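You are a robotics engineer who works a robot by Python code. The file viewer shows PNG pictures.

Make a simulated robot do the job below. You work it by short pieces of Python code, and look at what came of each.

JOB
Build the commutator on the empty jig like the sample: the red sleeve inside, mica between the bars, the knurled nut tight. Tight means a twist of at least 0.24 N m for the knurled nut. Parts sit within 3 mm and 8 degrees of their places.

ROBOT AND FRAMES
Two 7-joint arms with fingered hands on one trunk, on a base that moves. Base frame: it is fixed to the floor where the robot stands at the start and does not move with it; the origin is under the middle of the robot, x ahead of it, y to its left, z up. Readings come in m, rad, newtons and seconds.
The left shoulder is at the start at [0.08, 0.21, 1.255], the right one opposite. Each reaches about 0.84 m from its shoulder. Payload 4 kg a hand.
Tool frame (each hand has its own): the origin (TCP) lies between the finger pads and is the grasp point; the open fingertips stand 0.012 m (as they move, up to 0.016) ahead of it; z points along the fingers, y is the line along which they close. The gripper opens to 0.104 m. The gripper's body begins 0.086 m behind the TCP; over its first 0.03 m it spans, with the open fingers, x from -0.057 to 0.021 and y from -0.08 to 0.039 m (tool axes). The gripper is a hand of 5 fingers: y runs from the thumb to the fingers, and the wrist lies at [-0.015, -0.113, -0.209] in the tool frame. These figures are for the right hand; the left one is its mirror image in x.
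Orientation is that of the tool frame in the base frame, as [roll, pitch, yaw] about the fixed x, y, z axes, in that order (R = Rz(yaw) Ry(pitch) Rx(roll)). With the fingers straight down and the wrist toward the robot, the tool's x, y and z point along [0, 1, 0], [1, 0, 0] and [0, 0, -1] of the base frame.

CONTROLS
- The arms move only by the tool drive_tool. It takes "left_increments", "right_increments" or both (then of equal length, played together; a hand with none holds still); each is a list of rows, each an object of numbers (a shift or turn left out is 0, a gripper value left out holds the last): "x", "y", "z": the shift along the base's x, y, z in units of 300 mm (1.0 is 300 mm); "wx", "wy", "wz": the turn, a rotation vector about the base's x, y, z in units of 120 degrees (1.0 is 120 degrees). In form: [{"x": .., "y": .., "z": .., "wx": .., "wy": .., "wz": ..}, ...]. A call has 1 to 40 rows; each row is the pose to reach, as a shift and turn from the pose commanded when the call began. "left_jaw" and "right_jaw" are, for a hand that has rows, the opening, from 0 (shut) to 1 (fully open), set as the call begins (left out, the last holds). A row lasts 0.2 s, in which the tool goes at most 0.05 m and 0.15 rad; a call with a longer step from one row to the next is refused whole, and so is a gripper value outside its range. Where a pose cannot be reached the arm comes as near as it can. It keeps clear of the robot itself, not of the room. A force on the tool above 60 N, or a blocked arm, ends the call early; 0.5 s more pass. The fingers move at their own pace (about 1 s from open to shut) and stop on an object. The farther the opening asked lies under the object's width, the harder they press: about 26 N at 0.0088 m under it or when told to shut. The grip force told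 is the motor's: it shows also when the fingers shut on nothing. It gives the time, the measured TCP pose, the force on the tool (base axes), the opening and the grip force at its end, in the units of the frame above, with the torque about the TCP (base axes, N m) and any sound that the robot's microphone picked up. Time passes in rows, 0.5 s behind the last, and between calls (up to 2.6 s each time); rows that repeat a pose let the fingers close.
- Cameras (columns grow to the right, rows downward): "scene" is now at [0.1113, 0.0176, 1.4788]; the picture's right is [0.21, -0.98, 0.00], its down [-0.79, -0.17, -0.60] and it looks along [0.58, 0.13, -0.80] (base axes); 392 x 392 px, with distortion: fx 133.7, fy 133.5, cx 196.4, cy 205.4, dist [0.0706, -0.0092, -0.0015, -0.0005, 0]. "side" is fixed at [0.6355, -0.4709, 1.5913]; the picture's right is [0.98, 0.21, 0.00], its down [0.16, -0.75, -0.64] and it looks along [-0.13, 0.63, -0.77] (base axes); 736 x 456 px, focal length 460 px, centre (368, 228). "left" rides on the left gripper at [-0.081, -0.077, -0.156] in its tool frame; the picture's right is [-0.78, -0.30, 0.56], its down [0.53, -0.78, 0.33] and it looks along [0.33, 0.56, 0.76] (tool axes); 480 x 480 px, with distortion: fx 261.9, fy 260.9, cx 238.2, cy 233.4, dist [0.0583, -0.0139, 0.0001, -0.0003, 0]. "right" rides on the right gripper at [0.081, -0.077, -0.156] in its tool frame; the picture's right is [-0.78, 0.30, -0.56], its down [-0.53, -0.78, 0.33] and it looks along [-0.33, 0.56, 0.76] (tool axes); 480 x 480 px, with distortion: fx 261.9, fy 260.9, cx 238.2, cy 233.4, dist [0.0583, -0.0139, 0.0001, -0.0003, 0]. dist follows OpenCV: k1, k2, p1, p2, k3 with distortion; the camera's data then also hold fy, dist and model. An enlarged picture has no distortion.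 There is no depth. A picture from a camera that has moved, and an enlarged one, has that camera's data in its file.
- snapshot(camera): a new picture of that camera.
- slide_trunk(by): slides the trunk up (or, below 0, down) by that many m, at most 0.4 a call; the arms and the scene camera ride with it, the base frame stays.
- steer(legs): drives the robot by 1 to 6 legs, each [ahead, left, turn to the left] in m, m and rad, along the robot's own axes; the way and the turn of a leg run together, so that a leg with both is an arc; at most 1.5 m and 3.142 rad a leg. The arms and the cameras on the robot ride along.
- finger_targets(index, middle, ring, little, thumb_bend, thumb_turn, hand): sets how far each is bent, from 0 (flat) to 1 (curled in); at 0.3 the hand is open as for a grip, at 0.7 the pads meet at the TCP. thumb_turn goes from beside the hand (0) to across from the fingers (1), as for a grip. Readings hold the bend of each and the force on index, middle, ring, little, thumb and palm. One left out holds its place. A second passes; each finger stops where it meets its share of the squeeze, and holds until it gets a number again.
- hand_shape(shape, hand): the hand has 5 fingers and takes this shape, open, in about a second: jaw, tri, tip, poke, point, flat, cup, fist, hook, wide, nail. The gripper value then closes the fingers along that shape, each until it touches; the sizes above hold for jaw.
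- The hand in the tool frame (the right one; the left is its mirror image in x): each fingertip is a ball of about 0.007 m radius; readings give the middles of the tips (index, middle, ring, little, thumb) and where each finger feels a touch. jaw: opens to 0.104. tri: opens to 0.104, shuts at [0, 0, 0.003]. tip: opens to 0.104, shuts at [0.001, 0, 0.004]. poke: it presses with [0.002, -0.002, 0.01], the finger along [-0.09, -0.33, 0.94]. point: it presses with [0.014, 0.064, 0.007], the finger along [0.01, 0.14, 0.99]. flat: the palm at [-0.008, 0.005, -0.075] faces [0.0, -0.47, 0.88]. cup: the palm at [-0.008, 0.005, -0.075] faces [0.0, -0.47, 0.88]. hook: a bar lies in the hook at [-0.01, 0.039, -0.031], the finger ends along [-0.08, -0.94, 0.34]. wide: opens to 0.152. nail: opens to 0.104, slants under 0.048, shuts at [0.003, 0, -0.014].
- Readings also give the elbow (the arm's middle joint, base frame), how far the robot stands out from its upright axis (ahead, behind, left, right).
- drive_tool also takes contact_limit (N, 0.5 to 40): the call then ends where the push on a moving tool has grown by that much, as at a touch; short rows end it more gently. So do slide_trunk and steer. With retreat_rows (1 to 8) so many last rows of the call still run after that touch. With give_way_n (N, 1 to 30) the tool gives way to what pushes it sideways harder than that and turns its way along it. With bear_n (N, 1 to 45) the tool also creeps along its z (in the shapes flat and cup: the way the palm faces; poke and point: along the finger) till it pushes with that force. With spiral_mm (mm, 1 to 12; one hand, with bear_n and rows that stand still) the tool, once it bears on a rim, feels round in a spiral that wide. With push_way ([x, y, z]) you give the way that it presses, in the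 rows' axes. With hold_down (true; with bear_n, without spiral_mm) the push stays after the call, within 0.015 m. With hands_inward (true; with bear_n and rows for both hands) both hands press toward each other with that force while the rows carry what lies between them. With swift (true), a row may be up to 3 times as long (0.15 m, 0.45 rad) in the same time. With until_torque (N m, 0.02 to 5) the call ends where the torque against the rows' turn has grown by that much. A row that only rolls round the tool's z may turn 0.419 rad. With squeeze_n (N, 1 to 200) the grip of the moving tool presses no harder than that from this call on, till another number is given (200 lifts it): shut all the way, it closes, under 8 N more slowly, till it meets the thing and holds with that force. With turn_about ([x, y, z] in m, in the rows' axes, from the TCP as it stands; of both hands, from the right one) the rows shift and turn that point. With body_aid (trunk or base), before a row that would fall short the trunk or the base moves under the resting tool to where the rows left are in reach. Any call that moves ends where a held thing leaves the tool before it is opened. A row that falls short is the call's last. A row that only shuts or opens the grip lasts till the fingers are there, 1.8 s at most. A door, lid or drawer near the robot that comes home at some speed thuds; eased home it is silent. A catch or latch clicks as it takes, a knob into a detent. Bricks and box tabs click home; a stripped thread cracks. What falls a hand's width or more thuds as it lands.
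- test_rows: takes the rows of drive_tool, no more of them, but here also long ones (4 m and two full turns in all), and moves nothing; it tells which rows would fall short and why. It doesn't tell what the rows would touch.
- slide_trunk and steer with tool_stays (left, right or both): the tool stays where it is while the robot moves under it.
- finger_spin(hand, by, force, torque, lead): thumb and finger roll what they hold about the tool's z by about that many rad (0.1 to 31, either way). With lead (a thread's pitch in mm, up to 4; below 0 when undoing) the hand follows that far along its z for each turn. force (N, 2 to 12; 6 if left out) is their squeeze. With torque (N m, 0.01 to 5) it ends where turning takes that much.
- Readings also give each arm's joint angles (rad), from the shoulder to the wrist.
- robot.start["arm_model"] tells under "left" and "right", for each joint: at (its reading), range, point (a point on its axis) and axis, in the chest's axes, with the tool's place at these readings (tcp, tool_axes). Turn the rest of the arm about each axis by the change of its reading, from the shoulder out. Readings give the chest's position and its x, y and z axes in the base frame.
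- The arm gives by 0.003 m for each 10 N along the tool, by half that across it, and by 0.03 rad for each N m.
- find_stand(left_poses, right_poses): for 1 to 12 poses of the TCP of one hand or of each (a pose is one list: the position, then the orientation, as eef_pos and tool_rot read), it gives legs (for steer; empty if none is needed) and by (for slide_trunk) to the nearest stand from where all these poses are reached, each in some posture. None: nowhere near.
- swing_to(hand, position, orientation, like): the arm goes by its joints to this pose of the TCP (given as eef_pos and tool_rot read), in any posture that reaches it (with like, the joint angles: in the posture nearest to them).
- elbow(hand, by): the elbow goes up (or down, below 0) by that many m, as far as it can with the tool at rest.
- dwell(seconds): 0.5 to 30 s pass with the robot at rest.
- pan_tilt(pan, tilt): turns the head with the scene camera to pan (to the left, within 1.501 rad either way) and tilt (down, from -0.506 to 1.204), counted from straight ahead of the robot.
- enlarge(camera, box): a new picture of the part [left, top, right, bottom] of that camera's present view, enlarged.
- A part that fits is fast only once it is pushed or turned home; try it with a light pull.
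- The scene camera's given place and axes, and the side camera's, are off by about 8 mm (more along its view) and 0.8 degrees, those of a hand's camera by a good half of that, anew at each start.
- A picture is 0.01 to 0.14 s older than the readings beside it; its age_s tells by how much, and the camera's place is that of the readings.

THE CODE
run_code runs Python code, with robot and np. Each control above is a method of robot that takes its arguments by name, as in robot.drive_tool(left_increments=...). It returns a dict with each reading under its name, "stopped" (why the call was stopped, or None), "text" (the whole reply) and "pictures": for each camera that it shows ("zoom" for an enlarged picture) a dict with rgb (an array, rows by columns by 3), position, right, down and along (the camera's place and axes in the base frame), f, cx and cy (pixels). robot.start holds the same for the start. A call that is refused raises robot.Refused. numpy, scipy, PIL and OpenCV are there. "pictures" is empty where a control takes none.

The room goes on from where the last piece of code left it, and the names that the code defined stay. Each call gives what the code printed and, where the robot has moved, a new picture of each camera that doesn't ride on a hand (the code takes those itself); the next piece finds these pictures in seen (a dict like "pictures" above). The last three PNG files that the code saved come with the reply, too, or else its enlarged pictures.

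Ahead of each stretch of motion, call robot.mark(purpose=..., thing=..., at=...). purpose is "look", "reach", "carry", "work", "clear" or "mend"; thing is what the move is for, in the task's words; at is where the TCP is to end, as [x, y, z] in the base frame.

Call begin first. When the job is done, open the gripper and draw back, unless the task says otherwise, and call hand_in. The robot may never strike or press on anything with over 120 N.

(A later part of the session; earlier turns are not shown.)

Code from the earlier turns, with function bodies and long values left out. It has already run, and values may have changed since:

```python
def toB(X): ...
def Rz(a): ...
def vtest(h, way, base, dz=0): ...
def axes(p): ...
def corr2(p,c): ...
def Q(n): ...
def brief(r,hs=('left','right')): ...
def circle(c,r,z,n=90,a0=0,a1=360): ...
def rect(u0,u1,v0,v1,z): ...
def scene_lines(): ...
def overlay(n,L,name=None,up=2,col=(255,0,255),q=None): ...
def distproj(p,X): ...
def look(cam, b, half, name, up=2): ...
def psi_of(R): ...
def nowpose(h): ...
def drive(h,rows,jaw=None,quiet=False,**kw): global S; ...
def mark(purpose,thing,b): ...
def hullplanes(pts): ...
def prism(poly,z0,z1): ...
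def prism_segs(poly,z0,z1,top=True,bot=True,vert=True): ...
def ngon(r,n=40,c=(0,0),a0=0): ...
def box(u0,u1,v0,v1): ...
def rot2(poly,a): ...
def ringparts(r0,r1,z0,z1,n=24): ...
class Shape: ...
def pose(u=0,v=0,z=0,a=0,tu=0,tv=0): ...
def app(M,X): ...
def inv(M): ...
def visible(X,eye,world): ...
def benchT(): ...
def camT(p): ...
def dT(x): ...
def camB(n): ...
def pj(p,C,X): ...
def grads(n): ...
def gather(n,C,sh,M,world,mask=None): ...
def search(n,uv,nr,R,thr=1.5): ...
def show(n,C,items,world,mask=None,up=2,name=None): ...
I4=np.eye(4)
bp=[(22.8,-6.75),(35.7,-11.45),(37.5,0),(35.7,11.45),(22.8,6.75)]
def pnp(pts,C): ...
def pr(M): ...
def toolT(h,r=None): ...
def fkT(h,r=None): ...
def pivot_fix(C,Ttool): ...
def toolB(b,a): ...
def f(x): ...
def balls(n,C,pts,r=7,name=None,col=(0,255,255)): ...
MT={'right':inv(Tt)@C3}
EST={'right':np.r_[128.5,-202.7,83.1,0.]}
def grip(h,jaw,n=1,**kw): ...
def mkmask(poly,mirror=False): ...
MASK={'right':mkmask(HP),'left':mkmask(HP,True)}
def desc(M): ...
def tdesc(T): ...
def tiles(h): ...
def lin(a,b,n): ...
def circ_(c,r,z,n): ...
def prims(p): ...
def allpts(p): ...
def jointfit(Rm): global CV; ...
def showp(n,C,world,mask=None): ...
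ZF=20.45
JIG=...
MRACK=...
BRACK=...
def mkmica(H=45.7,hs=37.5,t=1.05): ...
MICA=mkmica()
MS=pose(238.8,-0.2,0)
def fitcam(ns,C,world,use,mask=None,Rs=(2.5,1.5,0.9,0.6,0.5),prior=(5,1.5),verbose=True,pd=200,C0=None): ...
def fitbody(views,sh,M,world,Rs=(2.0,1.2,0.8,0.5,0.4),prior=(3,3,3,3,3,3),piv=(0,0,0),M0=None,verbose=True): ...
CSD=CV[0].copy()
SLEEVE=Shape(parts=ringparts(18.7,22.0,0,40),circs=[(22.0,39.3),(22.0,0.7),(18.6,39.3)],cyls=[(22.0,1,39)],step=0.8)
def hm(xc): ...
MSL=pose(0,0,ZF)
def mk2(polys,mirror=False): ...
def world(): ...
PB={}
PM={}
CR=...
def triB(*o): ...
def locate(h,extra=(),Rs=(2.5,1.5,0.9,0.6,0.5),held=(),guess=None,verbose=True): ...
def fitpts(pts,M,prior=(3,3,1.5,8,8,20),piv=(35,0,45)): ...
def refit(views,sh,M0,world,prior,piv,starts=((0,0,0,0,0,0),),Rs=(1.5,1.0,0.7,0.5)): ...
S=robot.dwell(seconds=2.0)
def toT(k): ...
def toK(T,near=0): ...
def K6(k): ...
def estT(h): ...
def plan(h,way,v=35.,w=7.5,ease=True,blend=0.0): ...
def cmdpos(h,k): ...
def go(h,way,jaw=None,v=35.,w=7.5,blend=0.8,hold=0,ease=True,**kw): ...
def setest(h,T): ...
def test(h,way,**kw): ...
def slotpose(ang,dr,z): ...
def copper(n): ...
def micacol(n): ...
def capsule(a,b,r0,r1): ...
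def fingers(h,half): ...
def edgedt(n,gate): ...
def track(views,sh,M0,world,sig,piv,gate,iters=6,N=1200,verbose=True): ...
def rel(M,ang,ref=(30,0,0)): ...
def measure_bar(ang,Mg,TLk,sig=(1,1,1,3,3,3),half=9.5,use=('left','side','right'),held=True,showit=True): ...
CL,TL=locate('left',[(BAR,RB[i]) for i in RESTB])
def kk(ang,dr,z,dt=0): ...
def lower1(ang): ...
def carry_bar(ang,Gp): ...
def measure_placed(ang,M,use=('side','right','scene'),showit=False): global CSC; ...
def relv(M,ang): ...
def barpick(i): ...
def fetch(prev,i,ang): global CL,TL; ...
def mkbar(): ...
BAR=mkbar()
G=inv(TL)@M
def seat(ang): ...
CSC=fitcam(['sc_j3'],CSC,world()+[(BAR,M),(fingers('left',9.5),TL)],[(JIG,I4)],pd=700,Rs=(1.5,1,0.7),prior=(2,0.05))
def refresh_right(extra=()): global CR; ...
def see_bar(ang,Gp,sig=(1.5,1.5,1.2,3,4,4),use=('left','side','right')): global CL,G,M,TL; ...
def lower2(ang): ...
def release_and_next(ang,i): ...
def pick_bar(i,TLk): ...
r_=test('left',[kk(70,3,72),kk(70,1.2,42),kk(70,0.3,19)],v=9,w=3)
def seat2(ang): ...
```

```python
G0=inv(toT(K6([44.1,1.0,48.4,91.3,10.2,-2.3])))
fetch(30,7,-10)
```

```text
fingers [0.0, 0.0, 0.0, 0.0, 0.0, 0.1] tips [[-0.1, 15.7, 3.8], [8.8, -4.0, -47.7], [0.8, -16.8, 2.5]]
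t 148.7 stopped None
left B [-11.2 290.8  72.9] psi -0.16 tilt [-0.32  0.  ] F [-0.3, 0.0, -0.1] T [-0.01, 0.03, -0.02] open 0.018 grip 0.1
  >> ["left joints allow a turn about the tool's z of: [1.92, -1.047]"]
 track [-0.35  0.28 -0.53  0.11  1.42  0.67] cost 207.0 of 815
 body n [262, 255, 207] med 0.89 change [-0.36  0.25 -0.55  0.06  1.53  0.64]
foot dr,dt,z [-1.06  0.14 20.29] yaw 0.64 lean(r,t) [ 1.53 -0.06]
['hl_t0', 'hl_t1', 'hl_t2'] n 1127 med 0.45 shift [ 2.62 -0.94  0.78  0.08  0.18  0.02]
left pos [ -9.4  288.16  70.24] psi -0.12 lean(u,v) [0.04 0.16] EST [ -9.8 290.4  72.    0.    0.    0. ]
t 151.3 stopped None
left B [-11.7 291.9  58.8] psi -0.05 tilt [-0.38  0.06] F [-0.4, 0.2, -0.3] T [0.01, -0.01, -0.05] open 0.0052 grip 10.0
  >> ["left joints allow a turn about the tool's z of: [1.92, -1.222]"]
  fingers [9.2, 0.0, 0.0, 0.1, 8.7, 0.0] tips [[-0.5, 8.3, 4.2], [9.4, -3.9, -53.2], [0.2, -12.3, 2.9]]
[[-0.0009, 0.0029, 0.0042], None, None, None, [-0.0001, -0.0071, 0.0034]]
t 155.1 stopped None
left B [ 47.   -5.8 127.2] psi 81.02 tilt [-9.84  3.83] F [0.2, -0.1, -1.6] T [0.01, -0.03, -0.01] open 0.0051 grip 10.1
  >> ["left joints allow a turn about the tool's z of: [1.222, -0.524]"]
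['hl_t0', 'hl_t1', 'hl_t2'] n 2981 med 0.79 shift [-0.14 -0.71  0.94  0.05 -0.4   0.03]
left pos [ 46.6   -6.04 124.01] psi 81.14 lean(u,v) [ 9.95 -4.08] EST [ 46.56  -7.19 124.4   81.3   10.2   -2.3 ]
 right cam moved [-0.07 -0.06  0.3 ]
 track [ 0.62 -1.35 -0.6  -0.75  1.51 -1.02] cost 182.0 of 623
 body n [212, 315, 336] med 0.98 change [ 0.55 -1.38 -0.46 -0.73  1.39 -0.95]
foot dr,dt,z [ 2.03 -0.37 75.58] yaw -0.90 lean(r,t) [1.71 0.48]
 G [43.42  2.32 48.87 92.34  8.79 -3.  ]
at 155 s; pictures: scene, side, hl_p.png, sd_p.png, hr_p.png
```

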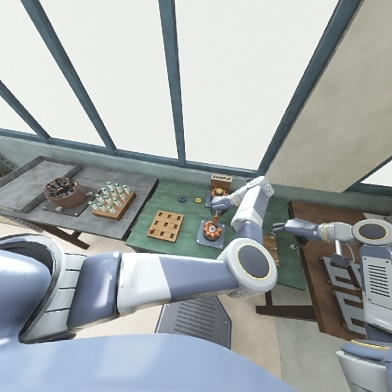

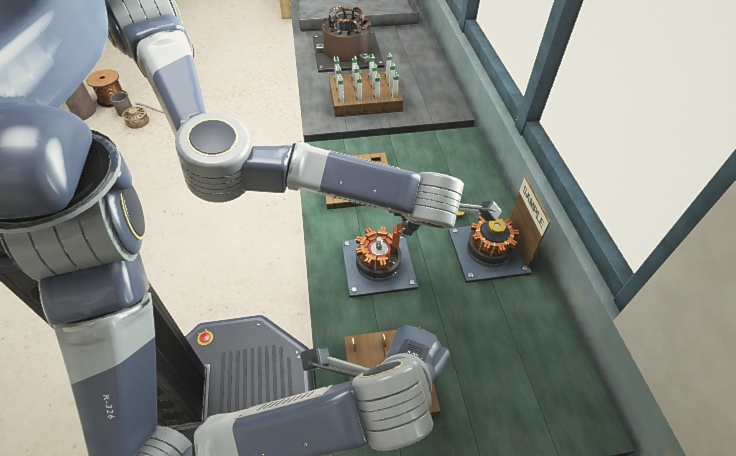

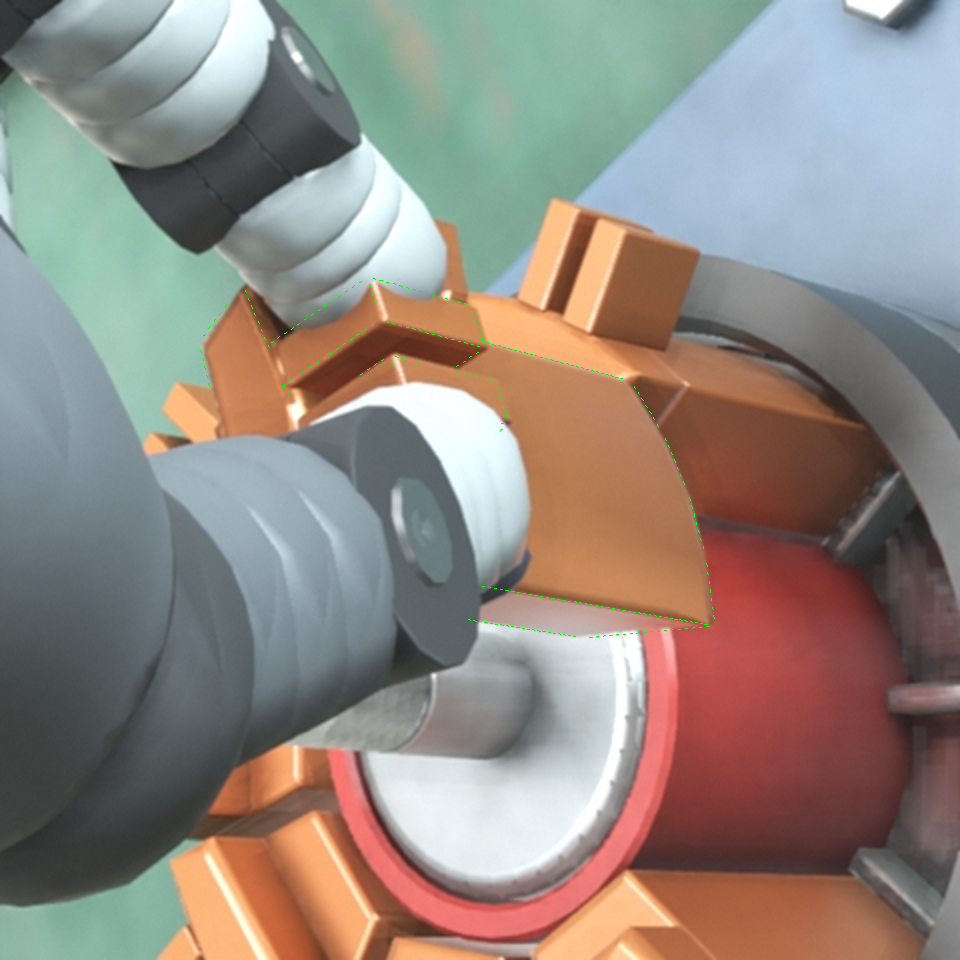

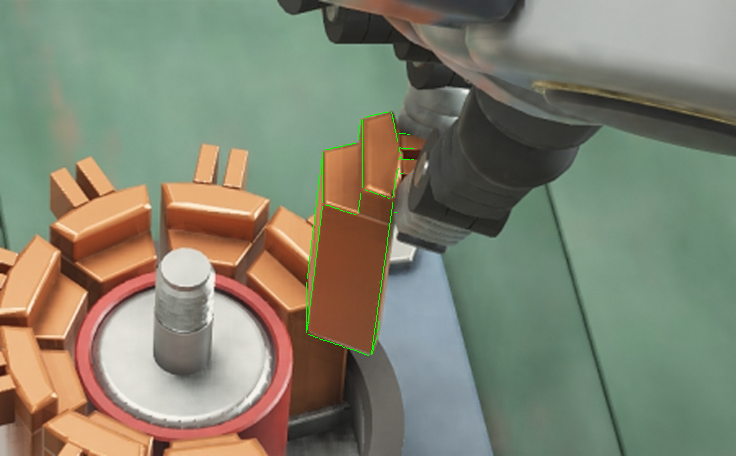

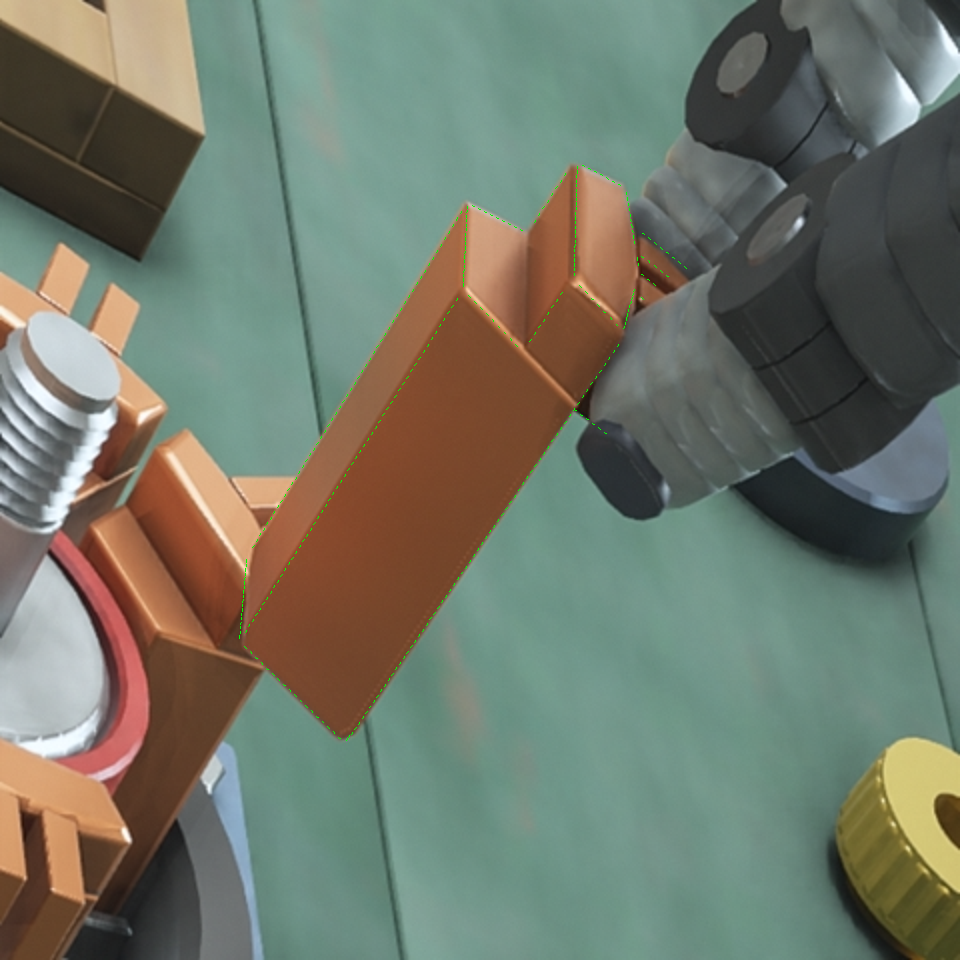

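```python
print(S['left_joint angles'],toB(np.array(S['left_elbow'])));seat2(-10)
```

```text
[-1.11, 1.344, 1.611, 0.787, -2.087, -1.655, 1.691] [-241.1368  -60.9481  383.9   ]
(9, 'every row is in reach')
t 157.0 stopped None
left B [41.9 -4.8 93.9] psi 81.99 tilt [-8.15  3.56] F [1.1, 0.1, -1.8] T [0.01, -0.01, 0.02] open 0.0051 grip 10.0
  >> ["left joints allow a turn about the tool's z of: [4.189, -0.524]"]
['hl_t0', 'hl_t1', 'hl_t2'] n 2412 med 0.7 shift [-1.5  -1.16  0.32 -0.11  0.27  0.03]
left pos [44.07 -3.97 92.09] psi 82.10 lean(u,v) [ 8.15 -3.87] EST [44.35 -5.46 90.87 82.34  8.79 -3.  ]
 right cam moved [ 0.05  0.05 -0.27]
 track [ 0.2  -0.1  -0.24  0.15  0.34 -0.18] cost 180.0 of 733
 body n [216, 323, 282] med 1.09 change [ 0.17 -0.1  -0.13  0.33  0.26  0.38]
foot dr,dt,z [ 0.78  1.29 43.11] yaw 0.36 lean(r,t) [ 0.08 -0.1 ]
 G [43.25  2.45 48.99 91.94  8.55 -2.65]
t 159.0 stopped None
left B [42.2 -6.6 71.8] psi 81.54 tilt [-8.13  3.56] F [0.1, 0.4, 2.5] T [0.0, 0.01, 0.0] open 0.0052 grip 10.0
  >> ["left joints allow a turn about the tool's z of: [4.014, -0.524]"]
[0.01, 0.74, 1.73] [9.9, 0.0, 0.1, 0.1, 9.6, 0.0]
['hl_t0', 'hl_t1', 'hl_t2'] n 1684 med 0.7 shift [-0.55  0.52 -0.42  0.19 -0.01  0.06]
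left pos [42.79 -5.52 68.75] psi 81.57 lean(u,v) [ 8.02 -3.93] EST [43.42 -5.17 68.29 81.94  8.55 -2.65]
 right cam moved [-0.1   0.05 -0.05]
 track [ 0.14  0.13  0.68  0.11  0.15 -0.28] cost 171.0 of 660
 body n [145, 261, 194] med 0.81 change [ 0.16  0.1   0.64 -0.04  0.11 -0.49]
foot dr,dt,z [-0.08 -0.13 20.42] yaw -0.65 lean(r,t) [ 0.11 -0.06]
 G [43.07  2.33 48.35 92.43  8.43 -2.69]
at 159 s; pictures: scene, side, hl_p.png, sd_p.png, hr_p.png
```

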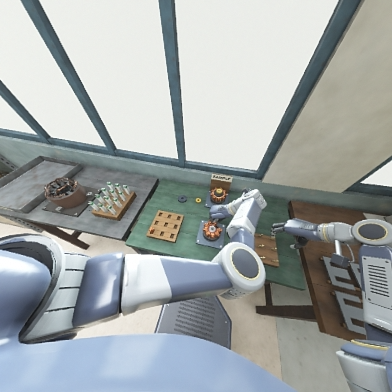

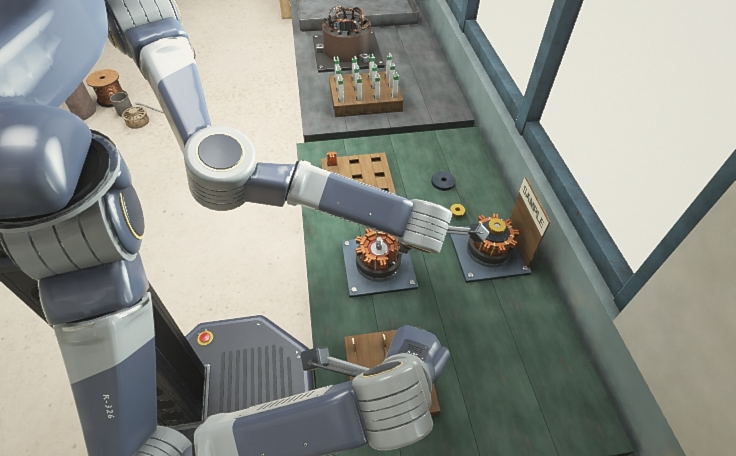

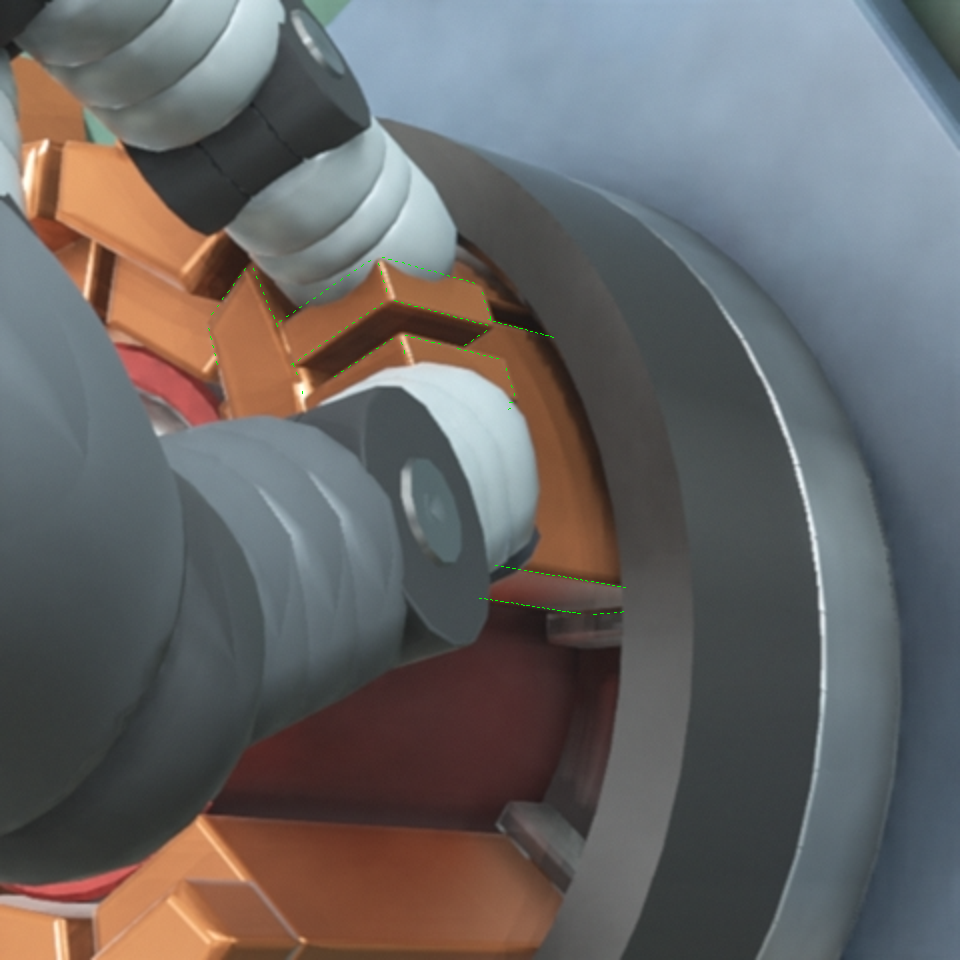

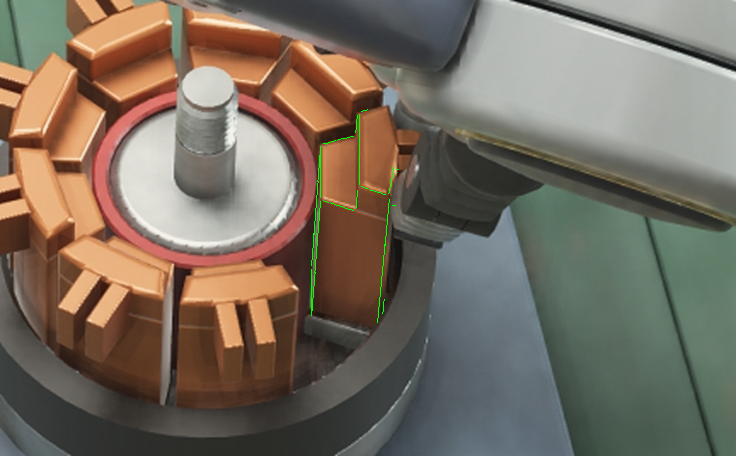

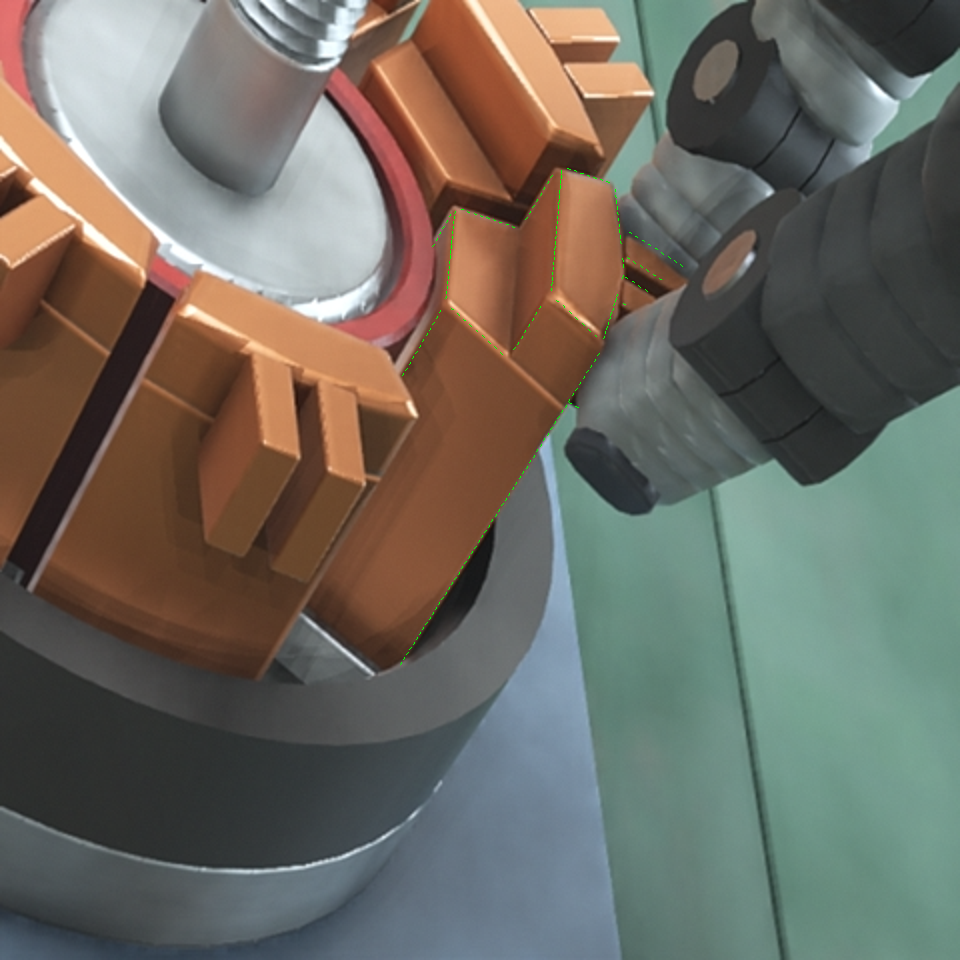

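```python
def testlong(h,way):
    rows,_=plan(h,way,v=70,w=14,ease=False,blend=0);print(len(rows));return robot.test_rows(**{h+'_increments':rows[:40]})['text'].split('\n'+h+' fingertips')[0]
k=EST['left'].copy();up=k.copy();up[2]=118;p=barpick(6);ks=toK(slotpose(-50,0,20)@inv(G0),40);ku=ks.copy();ku[2]=150
print(testlong('left',[up,[p[0],p[1],112],[*p],[p[0],p[1],125],ku,ks]))
```

```text
15
every row is in reach
at 159 s; pictures: scene, side
```

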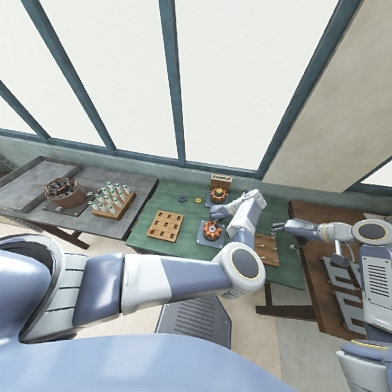

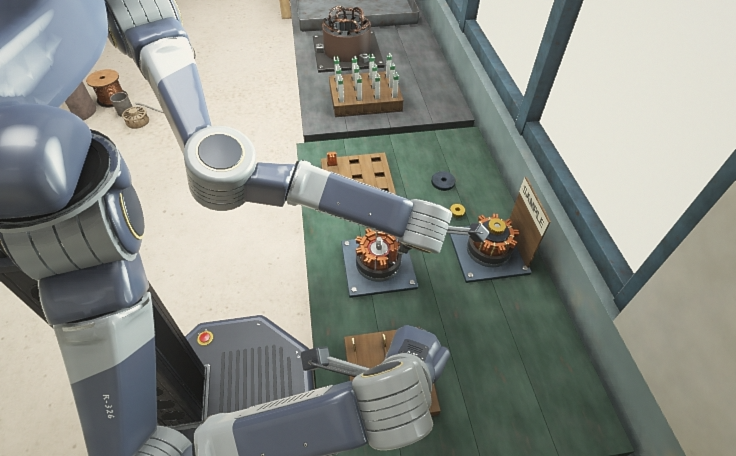

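```python
G0=inv(toT(K6([43.8,1.6,48.5,91.6,9.5,-2.4])))
fetch(-10,6,-50)
print(S['left_joint angles'],toB(np.array(S['left_elbow'])))
```

```text
fingers [0.1, 0.0, 0.0, 0.0, 0.0, 0.1] tips [[0.3, 16.8, 3.9], [8.6, -3.9, -47.4], [0.3, -16.9, 3.4]]
t 164.6 stopped None
left B [-65.  290.1  74.9] psi 0.18 tilt [-0.15 -0.  ] F [0.3, 0.4, 0.3] T [0.02, 0.02, 0.02] open 0.0204 grip 0.1
  >> ["left joints allow a turn about the tool's z of: [0.873, -1.222]"]
 track [-0.64 -0.29 -0.08  0.04  0.24 -0.63] cost 366.0 of 662
 body n [367, 41, 292] med 1.01 change [-0.62 -0.24 -0.12 -0.34  0.3  -0.77]
foot dr,dt,z [-0.35 -0.31 20.41] yaw -0.77 lean(r,t) [0.3  0.34]
['hl_t0', 'hl_t1', 'hl_t2'] n 915 med 0.33 shift [ 0.58 -1.77  0.12  0.06  0.28 -0.36]
left pos [-63.36 288.9   72.06] psi 0.14 lean(u,v) [-0.02  0.44] EST [-64.6 290.4  72.    0.    0.    0. ]
t 167.3 stopped None
left B [-67.3 291.5  57.2] psi 0.18 tilt [-0.21  0.46] F [0.6, -0.3, 0.2] T [-0.02, 0.0, 0.02] open 0.0084 grip 10.4
  >> ["left joints allow a turn about the tool's z of: [1.047, -1.222]"]
  fingers [8.0, 0.0, 0.0, 0.0, 8.2, 0.1] tips [[-1.3, 10.6, 3.9], [7.7, -3.9, -52.1], [0.6, -9.3, 1.9]]
[[-0.0015, 0.0076, 0.0028], None, None, None, [0.0, -0.0032, 0.0036]]
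t 170.9 stopped None
left B [ 30.2 -33.7 125.8] psi 41.44 tilt [-4.94  8.5 ] F [-0.3, 0.1, -1.9] T [-0.04, 0.01, -0.04] open 0.0082 grip 9.6
  >> ["left joints allow a turn about the tool's z of: [3.665, -1.047]"]
['hl_t0', 'hl_t1', 'hl_t2'] n 3854 med 0.72 shift [ 0.26 -0.06  1.21 -0.24 -0.19  0.3 ]
left pos [ 31.53 -34.1  123.72] psi 41.40 lean(u,v) [ 4.88 -8.82] EST [ 31.31 -34.82 124.5   41.6    9.5   -2.4 ]
 right cam moved [-0.    0.04  0.07]
 track [-1.18  2.49 -0.37  0.53 -0.06  0.93] cost 168.0 of 663
 body n [217, 100, 240] med 0.55 change [-1.18  2.57 -0.44  0.44 -0.01  0.85]
foot dr,dt,z [ 1.09  3.17 74.87] yaw 0.86 lean(r,t) [ 0.37 -0.24]
 G [44.97 -0.95 48.94 90.72  9.52 -1.96]
[-1.466, 1.199, 1.494, 1.204, -1.869, -1.279, 1.049] [-344.975   -69.4049  343.    ]
at 171 s; pictures: scene, side, hl_p.png, sd_p.png, hr_p.png
```

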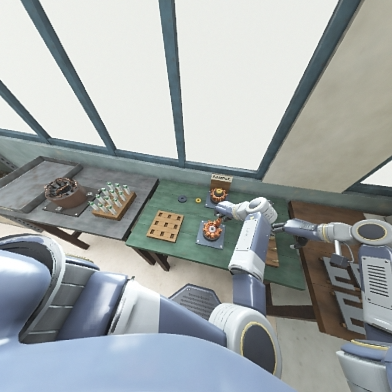

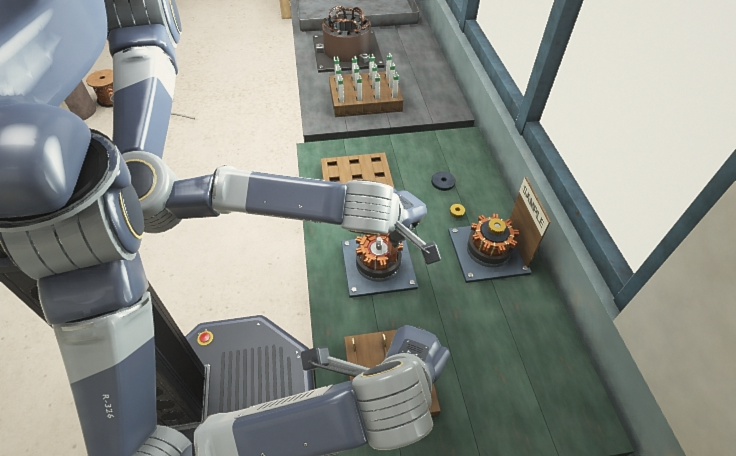

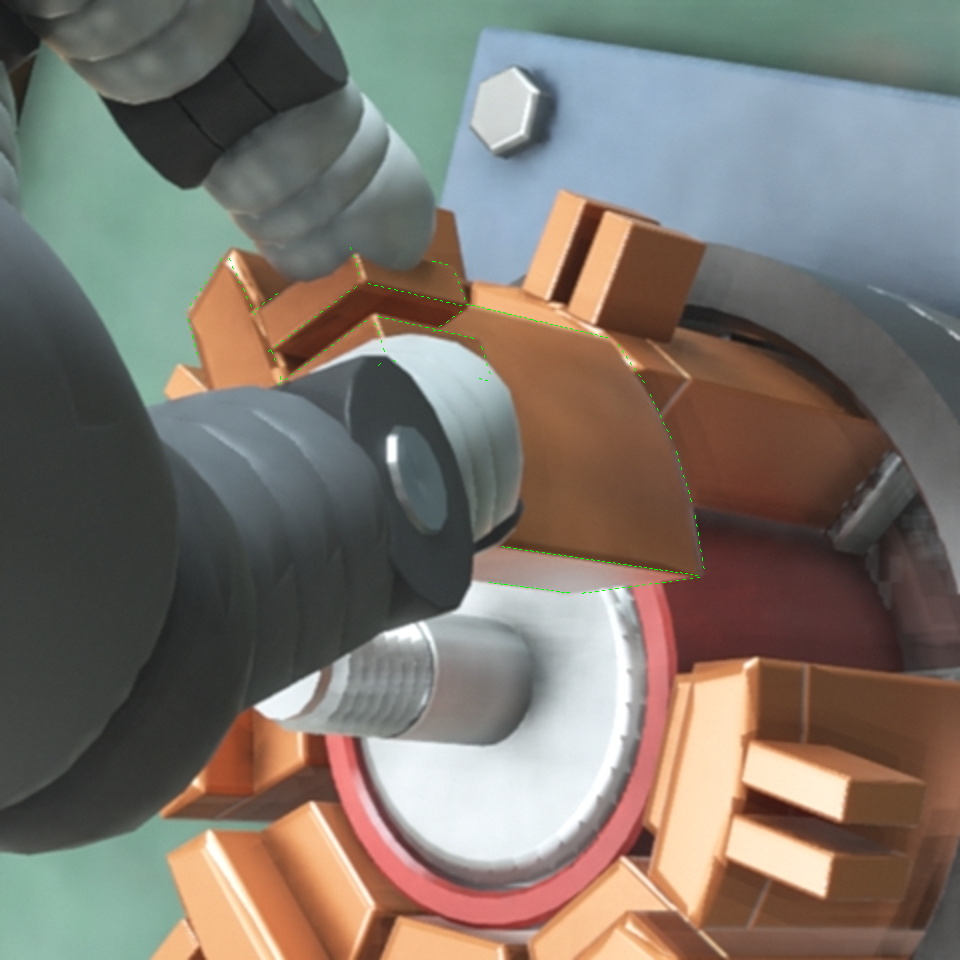

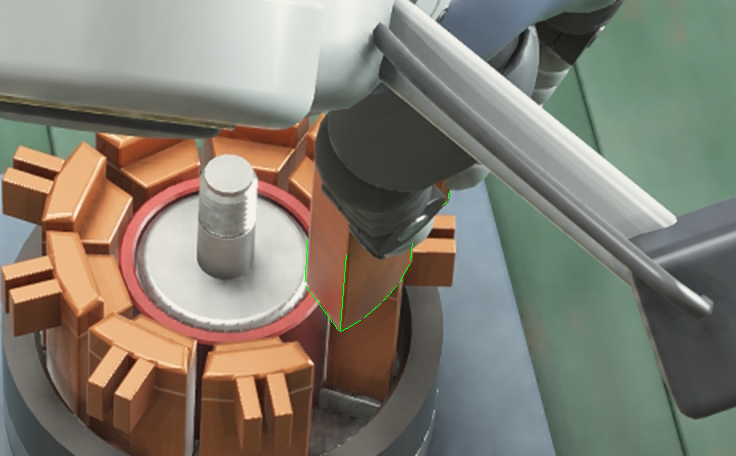

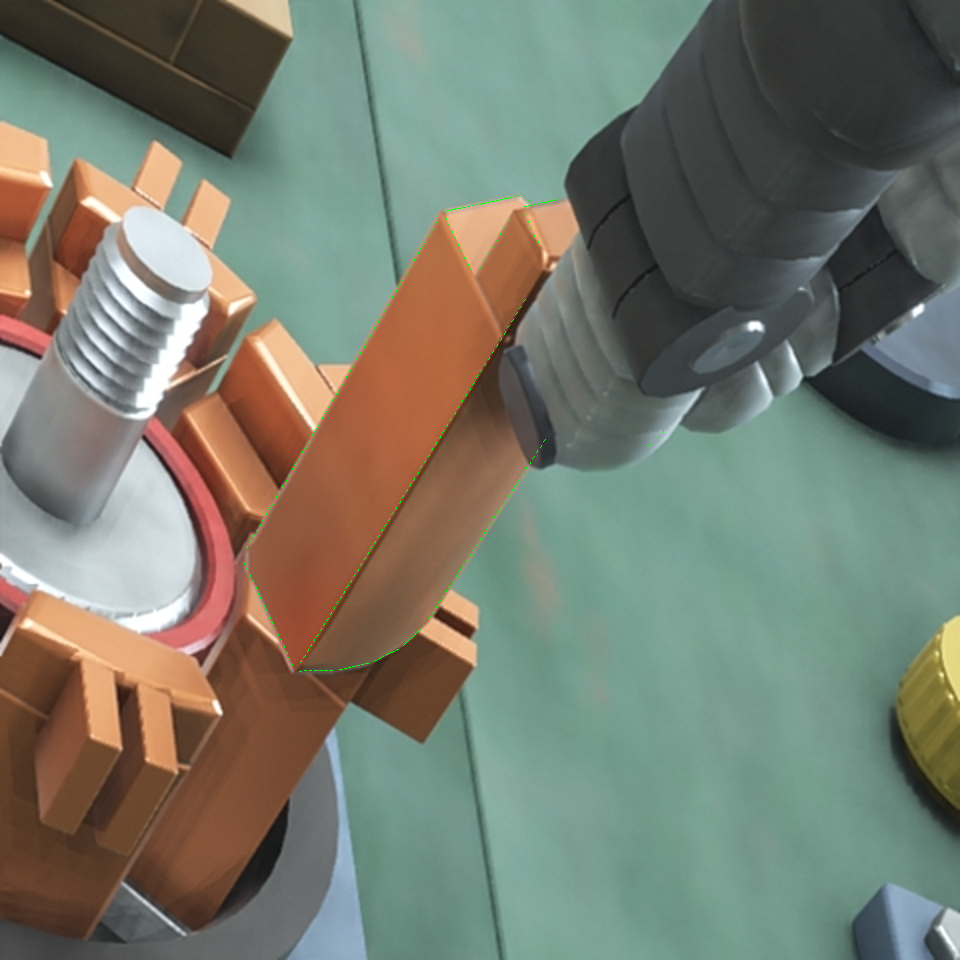

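```python
def lower1(ang):
    go('left',[kk(ang,3,73.8),kk(ang,2.8,66),kk(ang,1.2,42)],v=7,w=3,blend=0.2,hold=1,contact_limit=3)
    see_bar(ang,G,sig=(1,1,0.8,2,2,3))
seat2(-50)
print(S['left_joint angles'],toB(np.array(S['left_elbow'])))
```

```text
(8, 'every row is in reach')
t 172.9 stopped None
left B [ 27.9 -34.8  94.4] psi 40.42 tilt [-4.93  8.24] F [0.3, -0.1, -0.7] T [-0.01, -0.03, 0.01] open 0.0082 grip 10.0
  >> ["left joints allow a turn about the tool's z of: [3.491, -1.222]"]
['hl_t0', 'hl_t1', 'hl_t2'] n 2329 med 0.69 shift [-0.52 -0.32 -0.2  -0.04  0.09  0.06]
left pos [ 29.1  -35.74  91.56] psi 40.52 lean(u,v) [ 4.76 -8.37] EST [ 28.95 -35.98  90.94  40.72   9.52  -1.96]
 right cam moved [ 0.07 -0.06 -0.06]
 track [ 0.21  0.01 -0.08 -0.13  0.47 -0.51] cost 125.0 of 523
 body n [220, 74, 183] med 0.8 change [ 0.14  0.02  0.03 -0.04  0.38 -0.41]
foot dr,dt,z [ 0.97  0.28 42.73] yaw -0.45 lean(r,t) [0.35 0.14]
 G [44.82 -0.97 48.92 91.14  9.14 -1.99]
t 174.9 stopped None
left B [ 26.7 -35.8  71.3] psi 41.12 tilt [-4.46  8.46] F [0.8, 1.0, 1.2] T [0.01, 0.02, 0.02] open 0.0091 grip 9.9
  >> ["left joints allow a turn about the tool's z of: [3.491, -1.047]"]
[0.18, 0.13, 0.86] [8.7, 0.0, 0.0, 0.1, 8.3, 0.0]
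['hl_t0', 'hl_t1', 'hl_t2'] n 2484 med 0.58 shift [-0.34  0.11 -0.91  0.16 -0.33 -0.15]
left pos [ 28.05 -35.68  68.9 ] psi 41.05 lean(u,v) [ 4.31 -8.48] EST [ 28.32 -35.26  68.22  41.14   9.14  -1.99]
 right cam moved [-0.05  0.02 -0.01]
 track [ 0.76 -0.53  0.73  0.29  0.92  0.84] cost 62.0 of 239
 body n [123, 14, 61] med 0.44 change [ 0.94 -0.71  0.85  0.55  1.32  0.84]
foot dr,dt,z [ 0.35 -0.69 21.19] yaw 0.94 lean(r,t) [ 1.45 -0.91]
 G [43.8  -0.23 48.07 90.27  7.83 -1.42]
[-1.463, 1.115, 1.555, 1.129, -1.85, -1.203, 1.154] [-344.2847  -60.4756  325.1   ]
at 175 s; pictures: scene, side, hl_p.png, sd_p.png, hr_p.png
```

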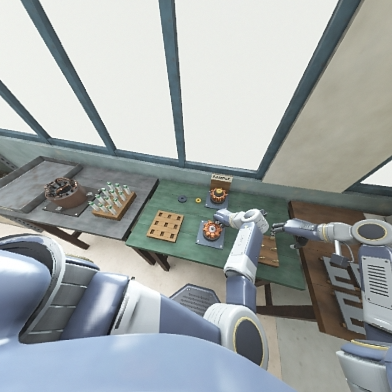

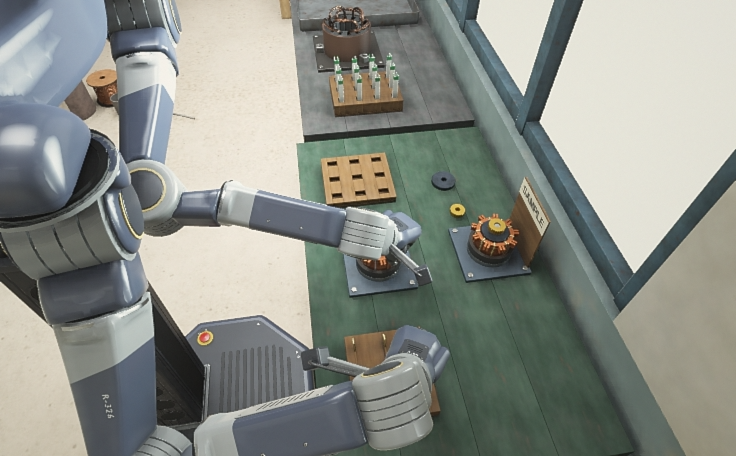

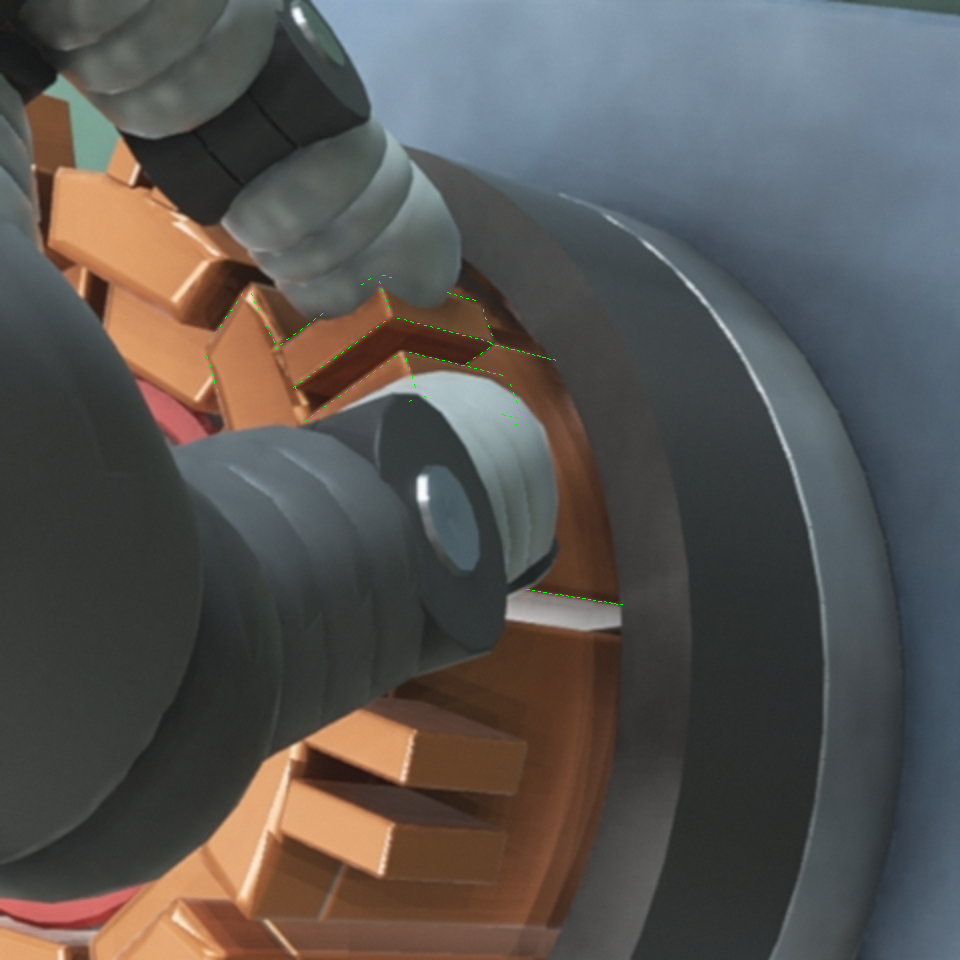

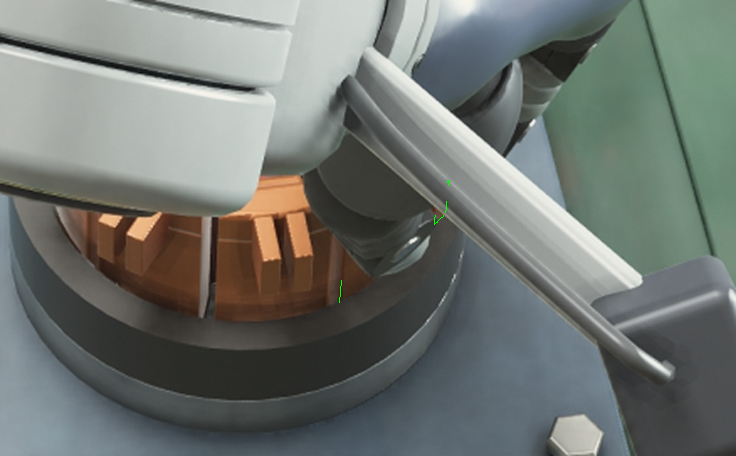

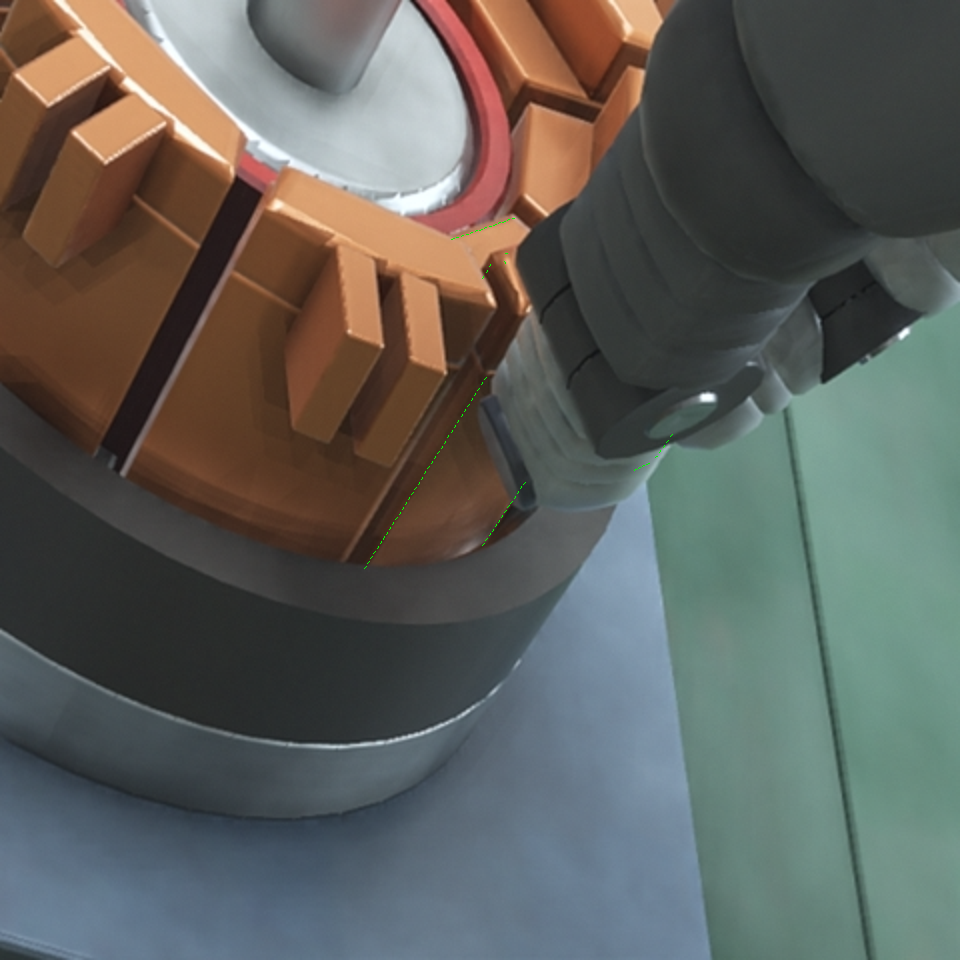

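```python
k=EST['left'].copy();up=k.copy();up[2]+=22;up2=k.copy();up2[2]=125
for park in ([-20,290,130,-60],[20,280,130,-60],[40,270,130,-50]):
    way=[up,up2,park];print(park,test('left',way,v=34,blend=0.9))
    print(testlong('left',[up2,park,[197,219,60,0],[197,219,10,0],[197,219,130,0],[0,0,130,0],[0,0,75,0]]))
print(cmdpos('right',EST['right']),EST['right'])
```

```text
[-20, 290, 130, -60] (17, 'every row is in reach')
20
every row is in reach
[20, 280, 130, -60] (17, 'every row is in reach')
20
every row is in reach
[40, 270, 130, -50] (16, 'every row is in reach')
19
every row is in reach
[ -18.0957 -288.168   131.68  ] [ -20. -290.  130.   60.    0.    0.]
at 175 s; pictures: scene, side
```

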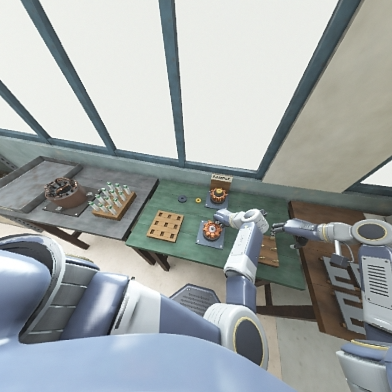

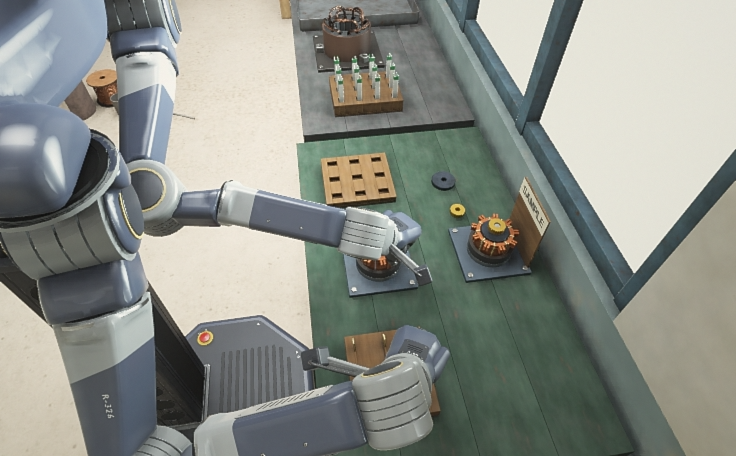

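```python
mark('clear','bar',[-20,290,130])
grip('left',0.15,n=2,quiet=True)
go('left',[up,up2,[-20,290,130,-60]],v=34,blend=0.9,hold=1)
print(S['left_joint angles'],toB(np.array(S['left_elbow'])))
PB[-50]=slotpose(-50,0.3,ZF)
def refresh_left(extra=(),Rs=(1.0,0.7,0.5),C=None,prior=(2,0.15)):
    global CL
    look('left',[0,0,35],85,'hl_o1');look('left',[-20,-200,30],90,'hl_o2');look('left',[-10,260,20],110,'hl_o3');C_=(CL if C is None else C).copy()
    CL=fitcam(['hl_o1','hl_o2','hl_o3'],C_,world()+list(extra),[(JIG,I4),(BRACK,I4),(MRACK,I4),(JIG,MS)],MASK['left'],Rs=Rs,prior=prior,pd=330,verbose=False)
    print(' left cam moved',(app(CL@inv(C_),[0,0,50])-[0,0,50]).round(2))
refresh_left(Rs=(4,2.5,1.5,0.9,0.6,0.5),C=estT('left')@MT['left'],prior=(5,1));TL=CL@inv(MT['left']);print(tdesc(TL));setest('left',TL)
refresh_right()
def allviews(half=58):
    global CSC
    look('scene',[0,0,40],85,'sc_j3');CSC=fitcam(['sc_j3'],CSC,world(),[(JIG,I4)],pd=700,Rs=(1.5,1,0.7),prior=(2,0.05),verbose=False)
    look('scene',[0,0,55],half,'sc_a');look('side',[0,0,55],half,'sd_a');look('left',[0,0,55],half,'hl_a');look('right',[0,0,55],half,'hr_a')
    return [('sc_a',CSC,None),('sd_a',CSD,None),('hl_a',CL,None),('hr_a',CR,None)]
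def fitbars(views,verbose=True):
    for it in range(2):
        for a in sorted(PB):
            Wl=[(JIG,I4),(SLEEVE,MSL)]+[(BAR,m) for b,m in PB.items() if b!=a]+[(MICA,m) for m in PM.values()]
            PB[a]=fitbody(views,BAR,PB[a],Wl,Rs=(0.8,0.5) if it==0 else (0.5,),prior=(1,1,0.1,0.1,0.1,3),piv=(30,0,45),M0=slotpose(a,0.2,20.3),verbose=False)
    if verbose:
        for a in sorted(PB): print(a,rel(PB[a],a))
def gapinfo(g):
    # the gap at angle g: its middle and width at the inner and outer edge, near the top
    a0=[a for a in PB if abs((a-(g-20)+180)%360-180)<1][0];a1=[a for a in PB if abs((a-(g+20)+180)%360-180)<1][0]
    Gi=inv(pose(0,0,0,g));A=app(Gi@PB[a0],[[*bp[4],45],[*bp[3],45]]);B=app(Gi@PB[a1],[[*bp[0],45],[*bp[1],45]])
    mid=(A+B)/2;w=(B-A)[:,1];yaw=np.degrees(np.arctan2(mid[1,1]-mid[0,1],mid[1,0]-mid[0,0]))
    return mid[:,1].mean(),yaw,w
views=allviews();fitbars(views)
for g in range(10,360,40): t,y,w=gapinfo(g);print('gap',g,round(t,2),round(y,2),w.round(2))
for n_,C_,m_ in views[1:]: show(n_,C_,[(BAR,m,(0,255,0)) for m in PB.values()],world())
```

```text
fingers [0.2, 0.1, 0.0, 0.0, 0.1, 0.1] tips [[-1.0, 14.4, 4.3], [7.7, -3.0, -58.1], [-1.0, -12.1, 3.4]]
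t 180.7 stopped None
left B [-21.1 290.  131.1] psi -60.15 tilt [-0.37  0.29] F [0.2, 0.2, -1.2] T [-0.02, -0.01, 0.0] open 0.0174 grip 0.1
  >> ["left joints allow a turn about the tool's z of: [0.698, -1.745]"]
[-0.353, 1.196, 1.672, 1.717, -0.75, -2.014, -2.358] [-98.9274  96.5463 345.4   ]
 left cam moved [-1.42 -2.6  -1.33]
pos [-20.07 287.63 128.15] psi -60.15 lean(u,v) [0.43 0.13]
 right cam moved [0.01 0.23 0.11]
-170 foot dr,dt,z [ 0.06 -0.02 20.19] yaw -1.81 lean(r,t) [-0.03  0.08]
-130 foot dr,dt,z [ 0.17  0.12 20.24] yaw 1.19 lean(r,t) [0.03 0.08]
-90 foot dr,dt,z [ 0.42  0.39 20.24] yaw 0.16 lean(r,t) [0.02 0.02]
-50 foot dr,dt,z [ 0.23 -0.26 20.18] yaw 0.05 lean(r,t) [ 0.03 -0.01]
-10 foot dr,dt,z [-0.22  0.09 20.19] yaw -0.36 lean(r,t) [ 0.07 -0.01]
30 foot dr,dt,z [ 0.    0.12 20.23] yaw 0.63 lean(r,t) [ 0.08 -0.01]
70 foot dr,dt,z [-0.01 -0.35 20.25] yaw 0.48 lean(r,t) [ 0.07 -0.03]
110 foot dr,dt,z [ 0.03 -0.13 20.27] yaw 0.74 lean(r,t) [ 0.03 -0.01]
150 foot dr,dt,z [ 0.4   0.21 20.18] yaw 0.25 lean(r,t) [0.02 0.02]
gap 10 0.13 0.14 [2.84 3.07]
gap 50 -0.1 0.56 [2.5  2.46]
gap 90 -0.21 0.61 [3.15 3.2 ]
gap 130 0.12 0.5 [3.45 3.32]
gap 170 0.03 -0.78 [3.06 2.56]
gap 210 0.12 -0.31 [2.9  3.61]
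gap 250 0.35 0.68 [3.41 3.16]
gap 290 0.04 0.11 [2.53 2.49]
gap 330 -0.16 -0.15 [3.29 3.18]
at 181 s; pictures: scene, side, sd_a.png, hl_a.png, hr_a.png
```

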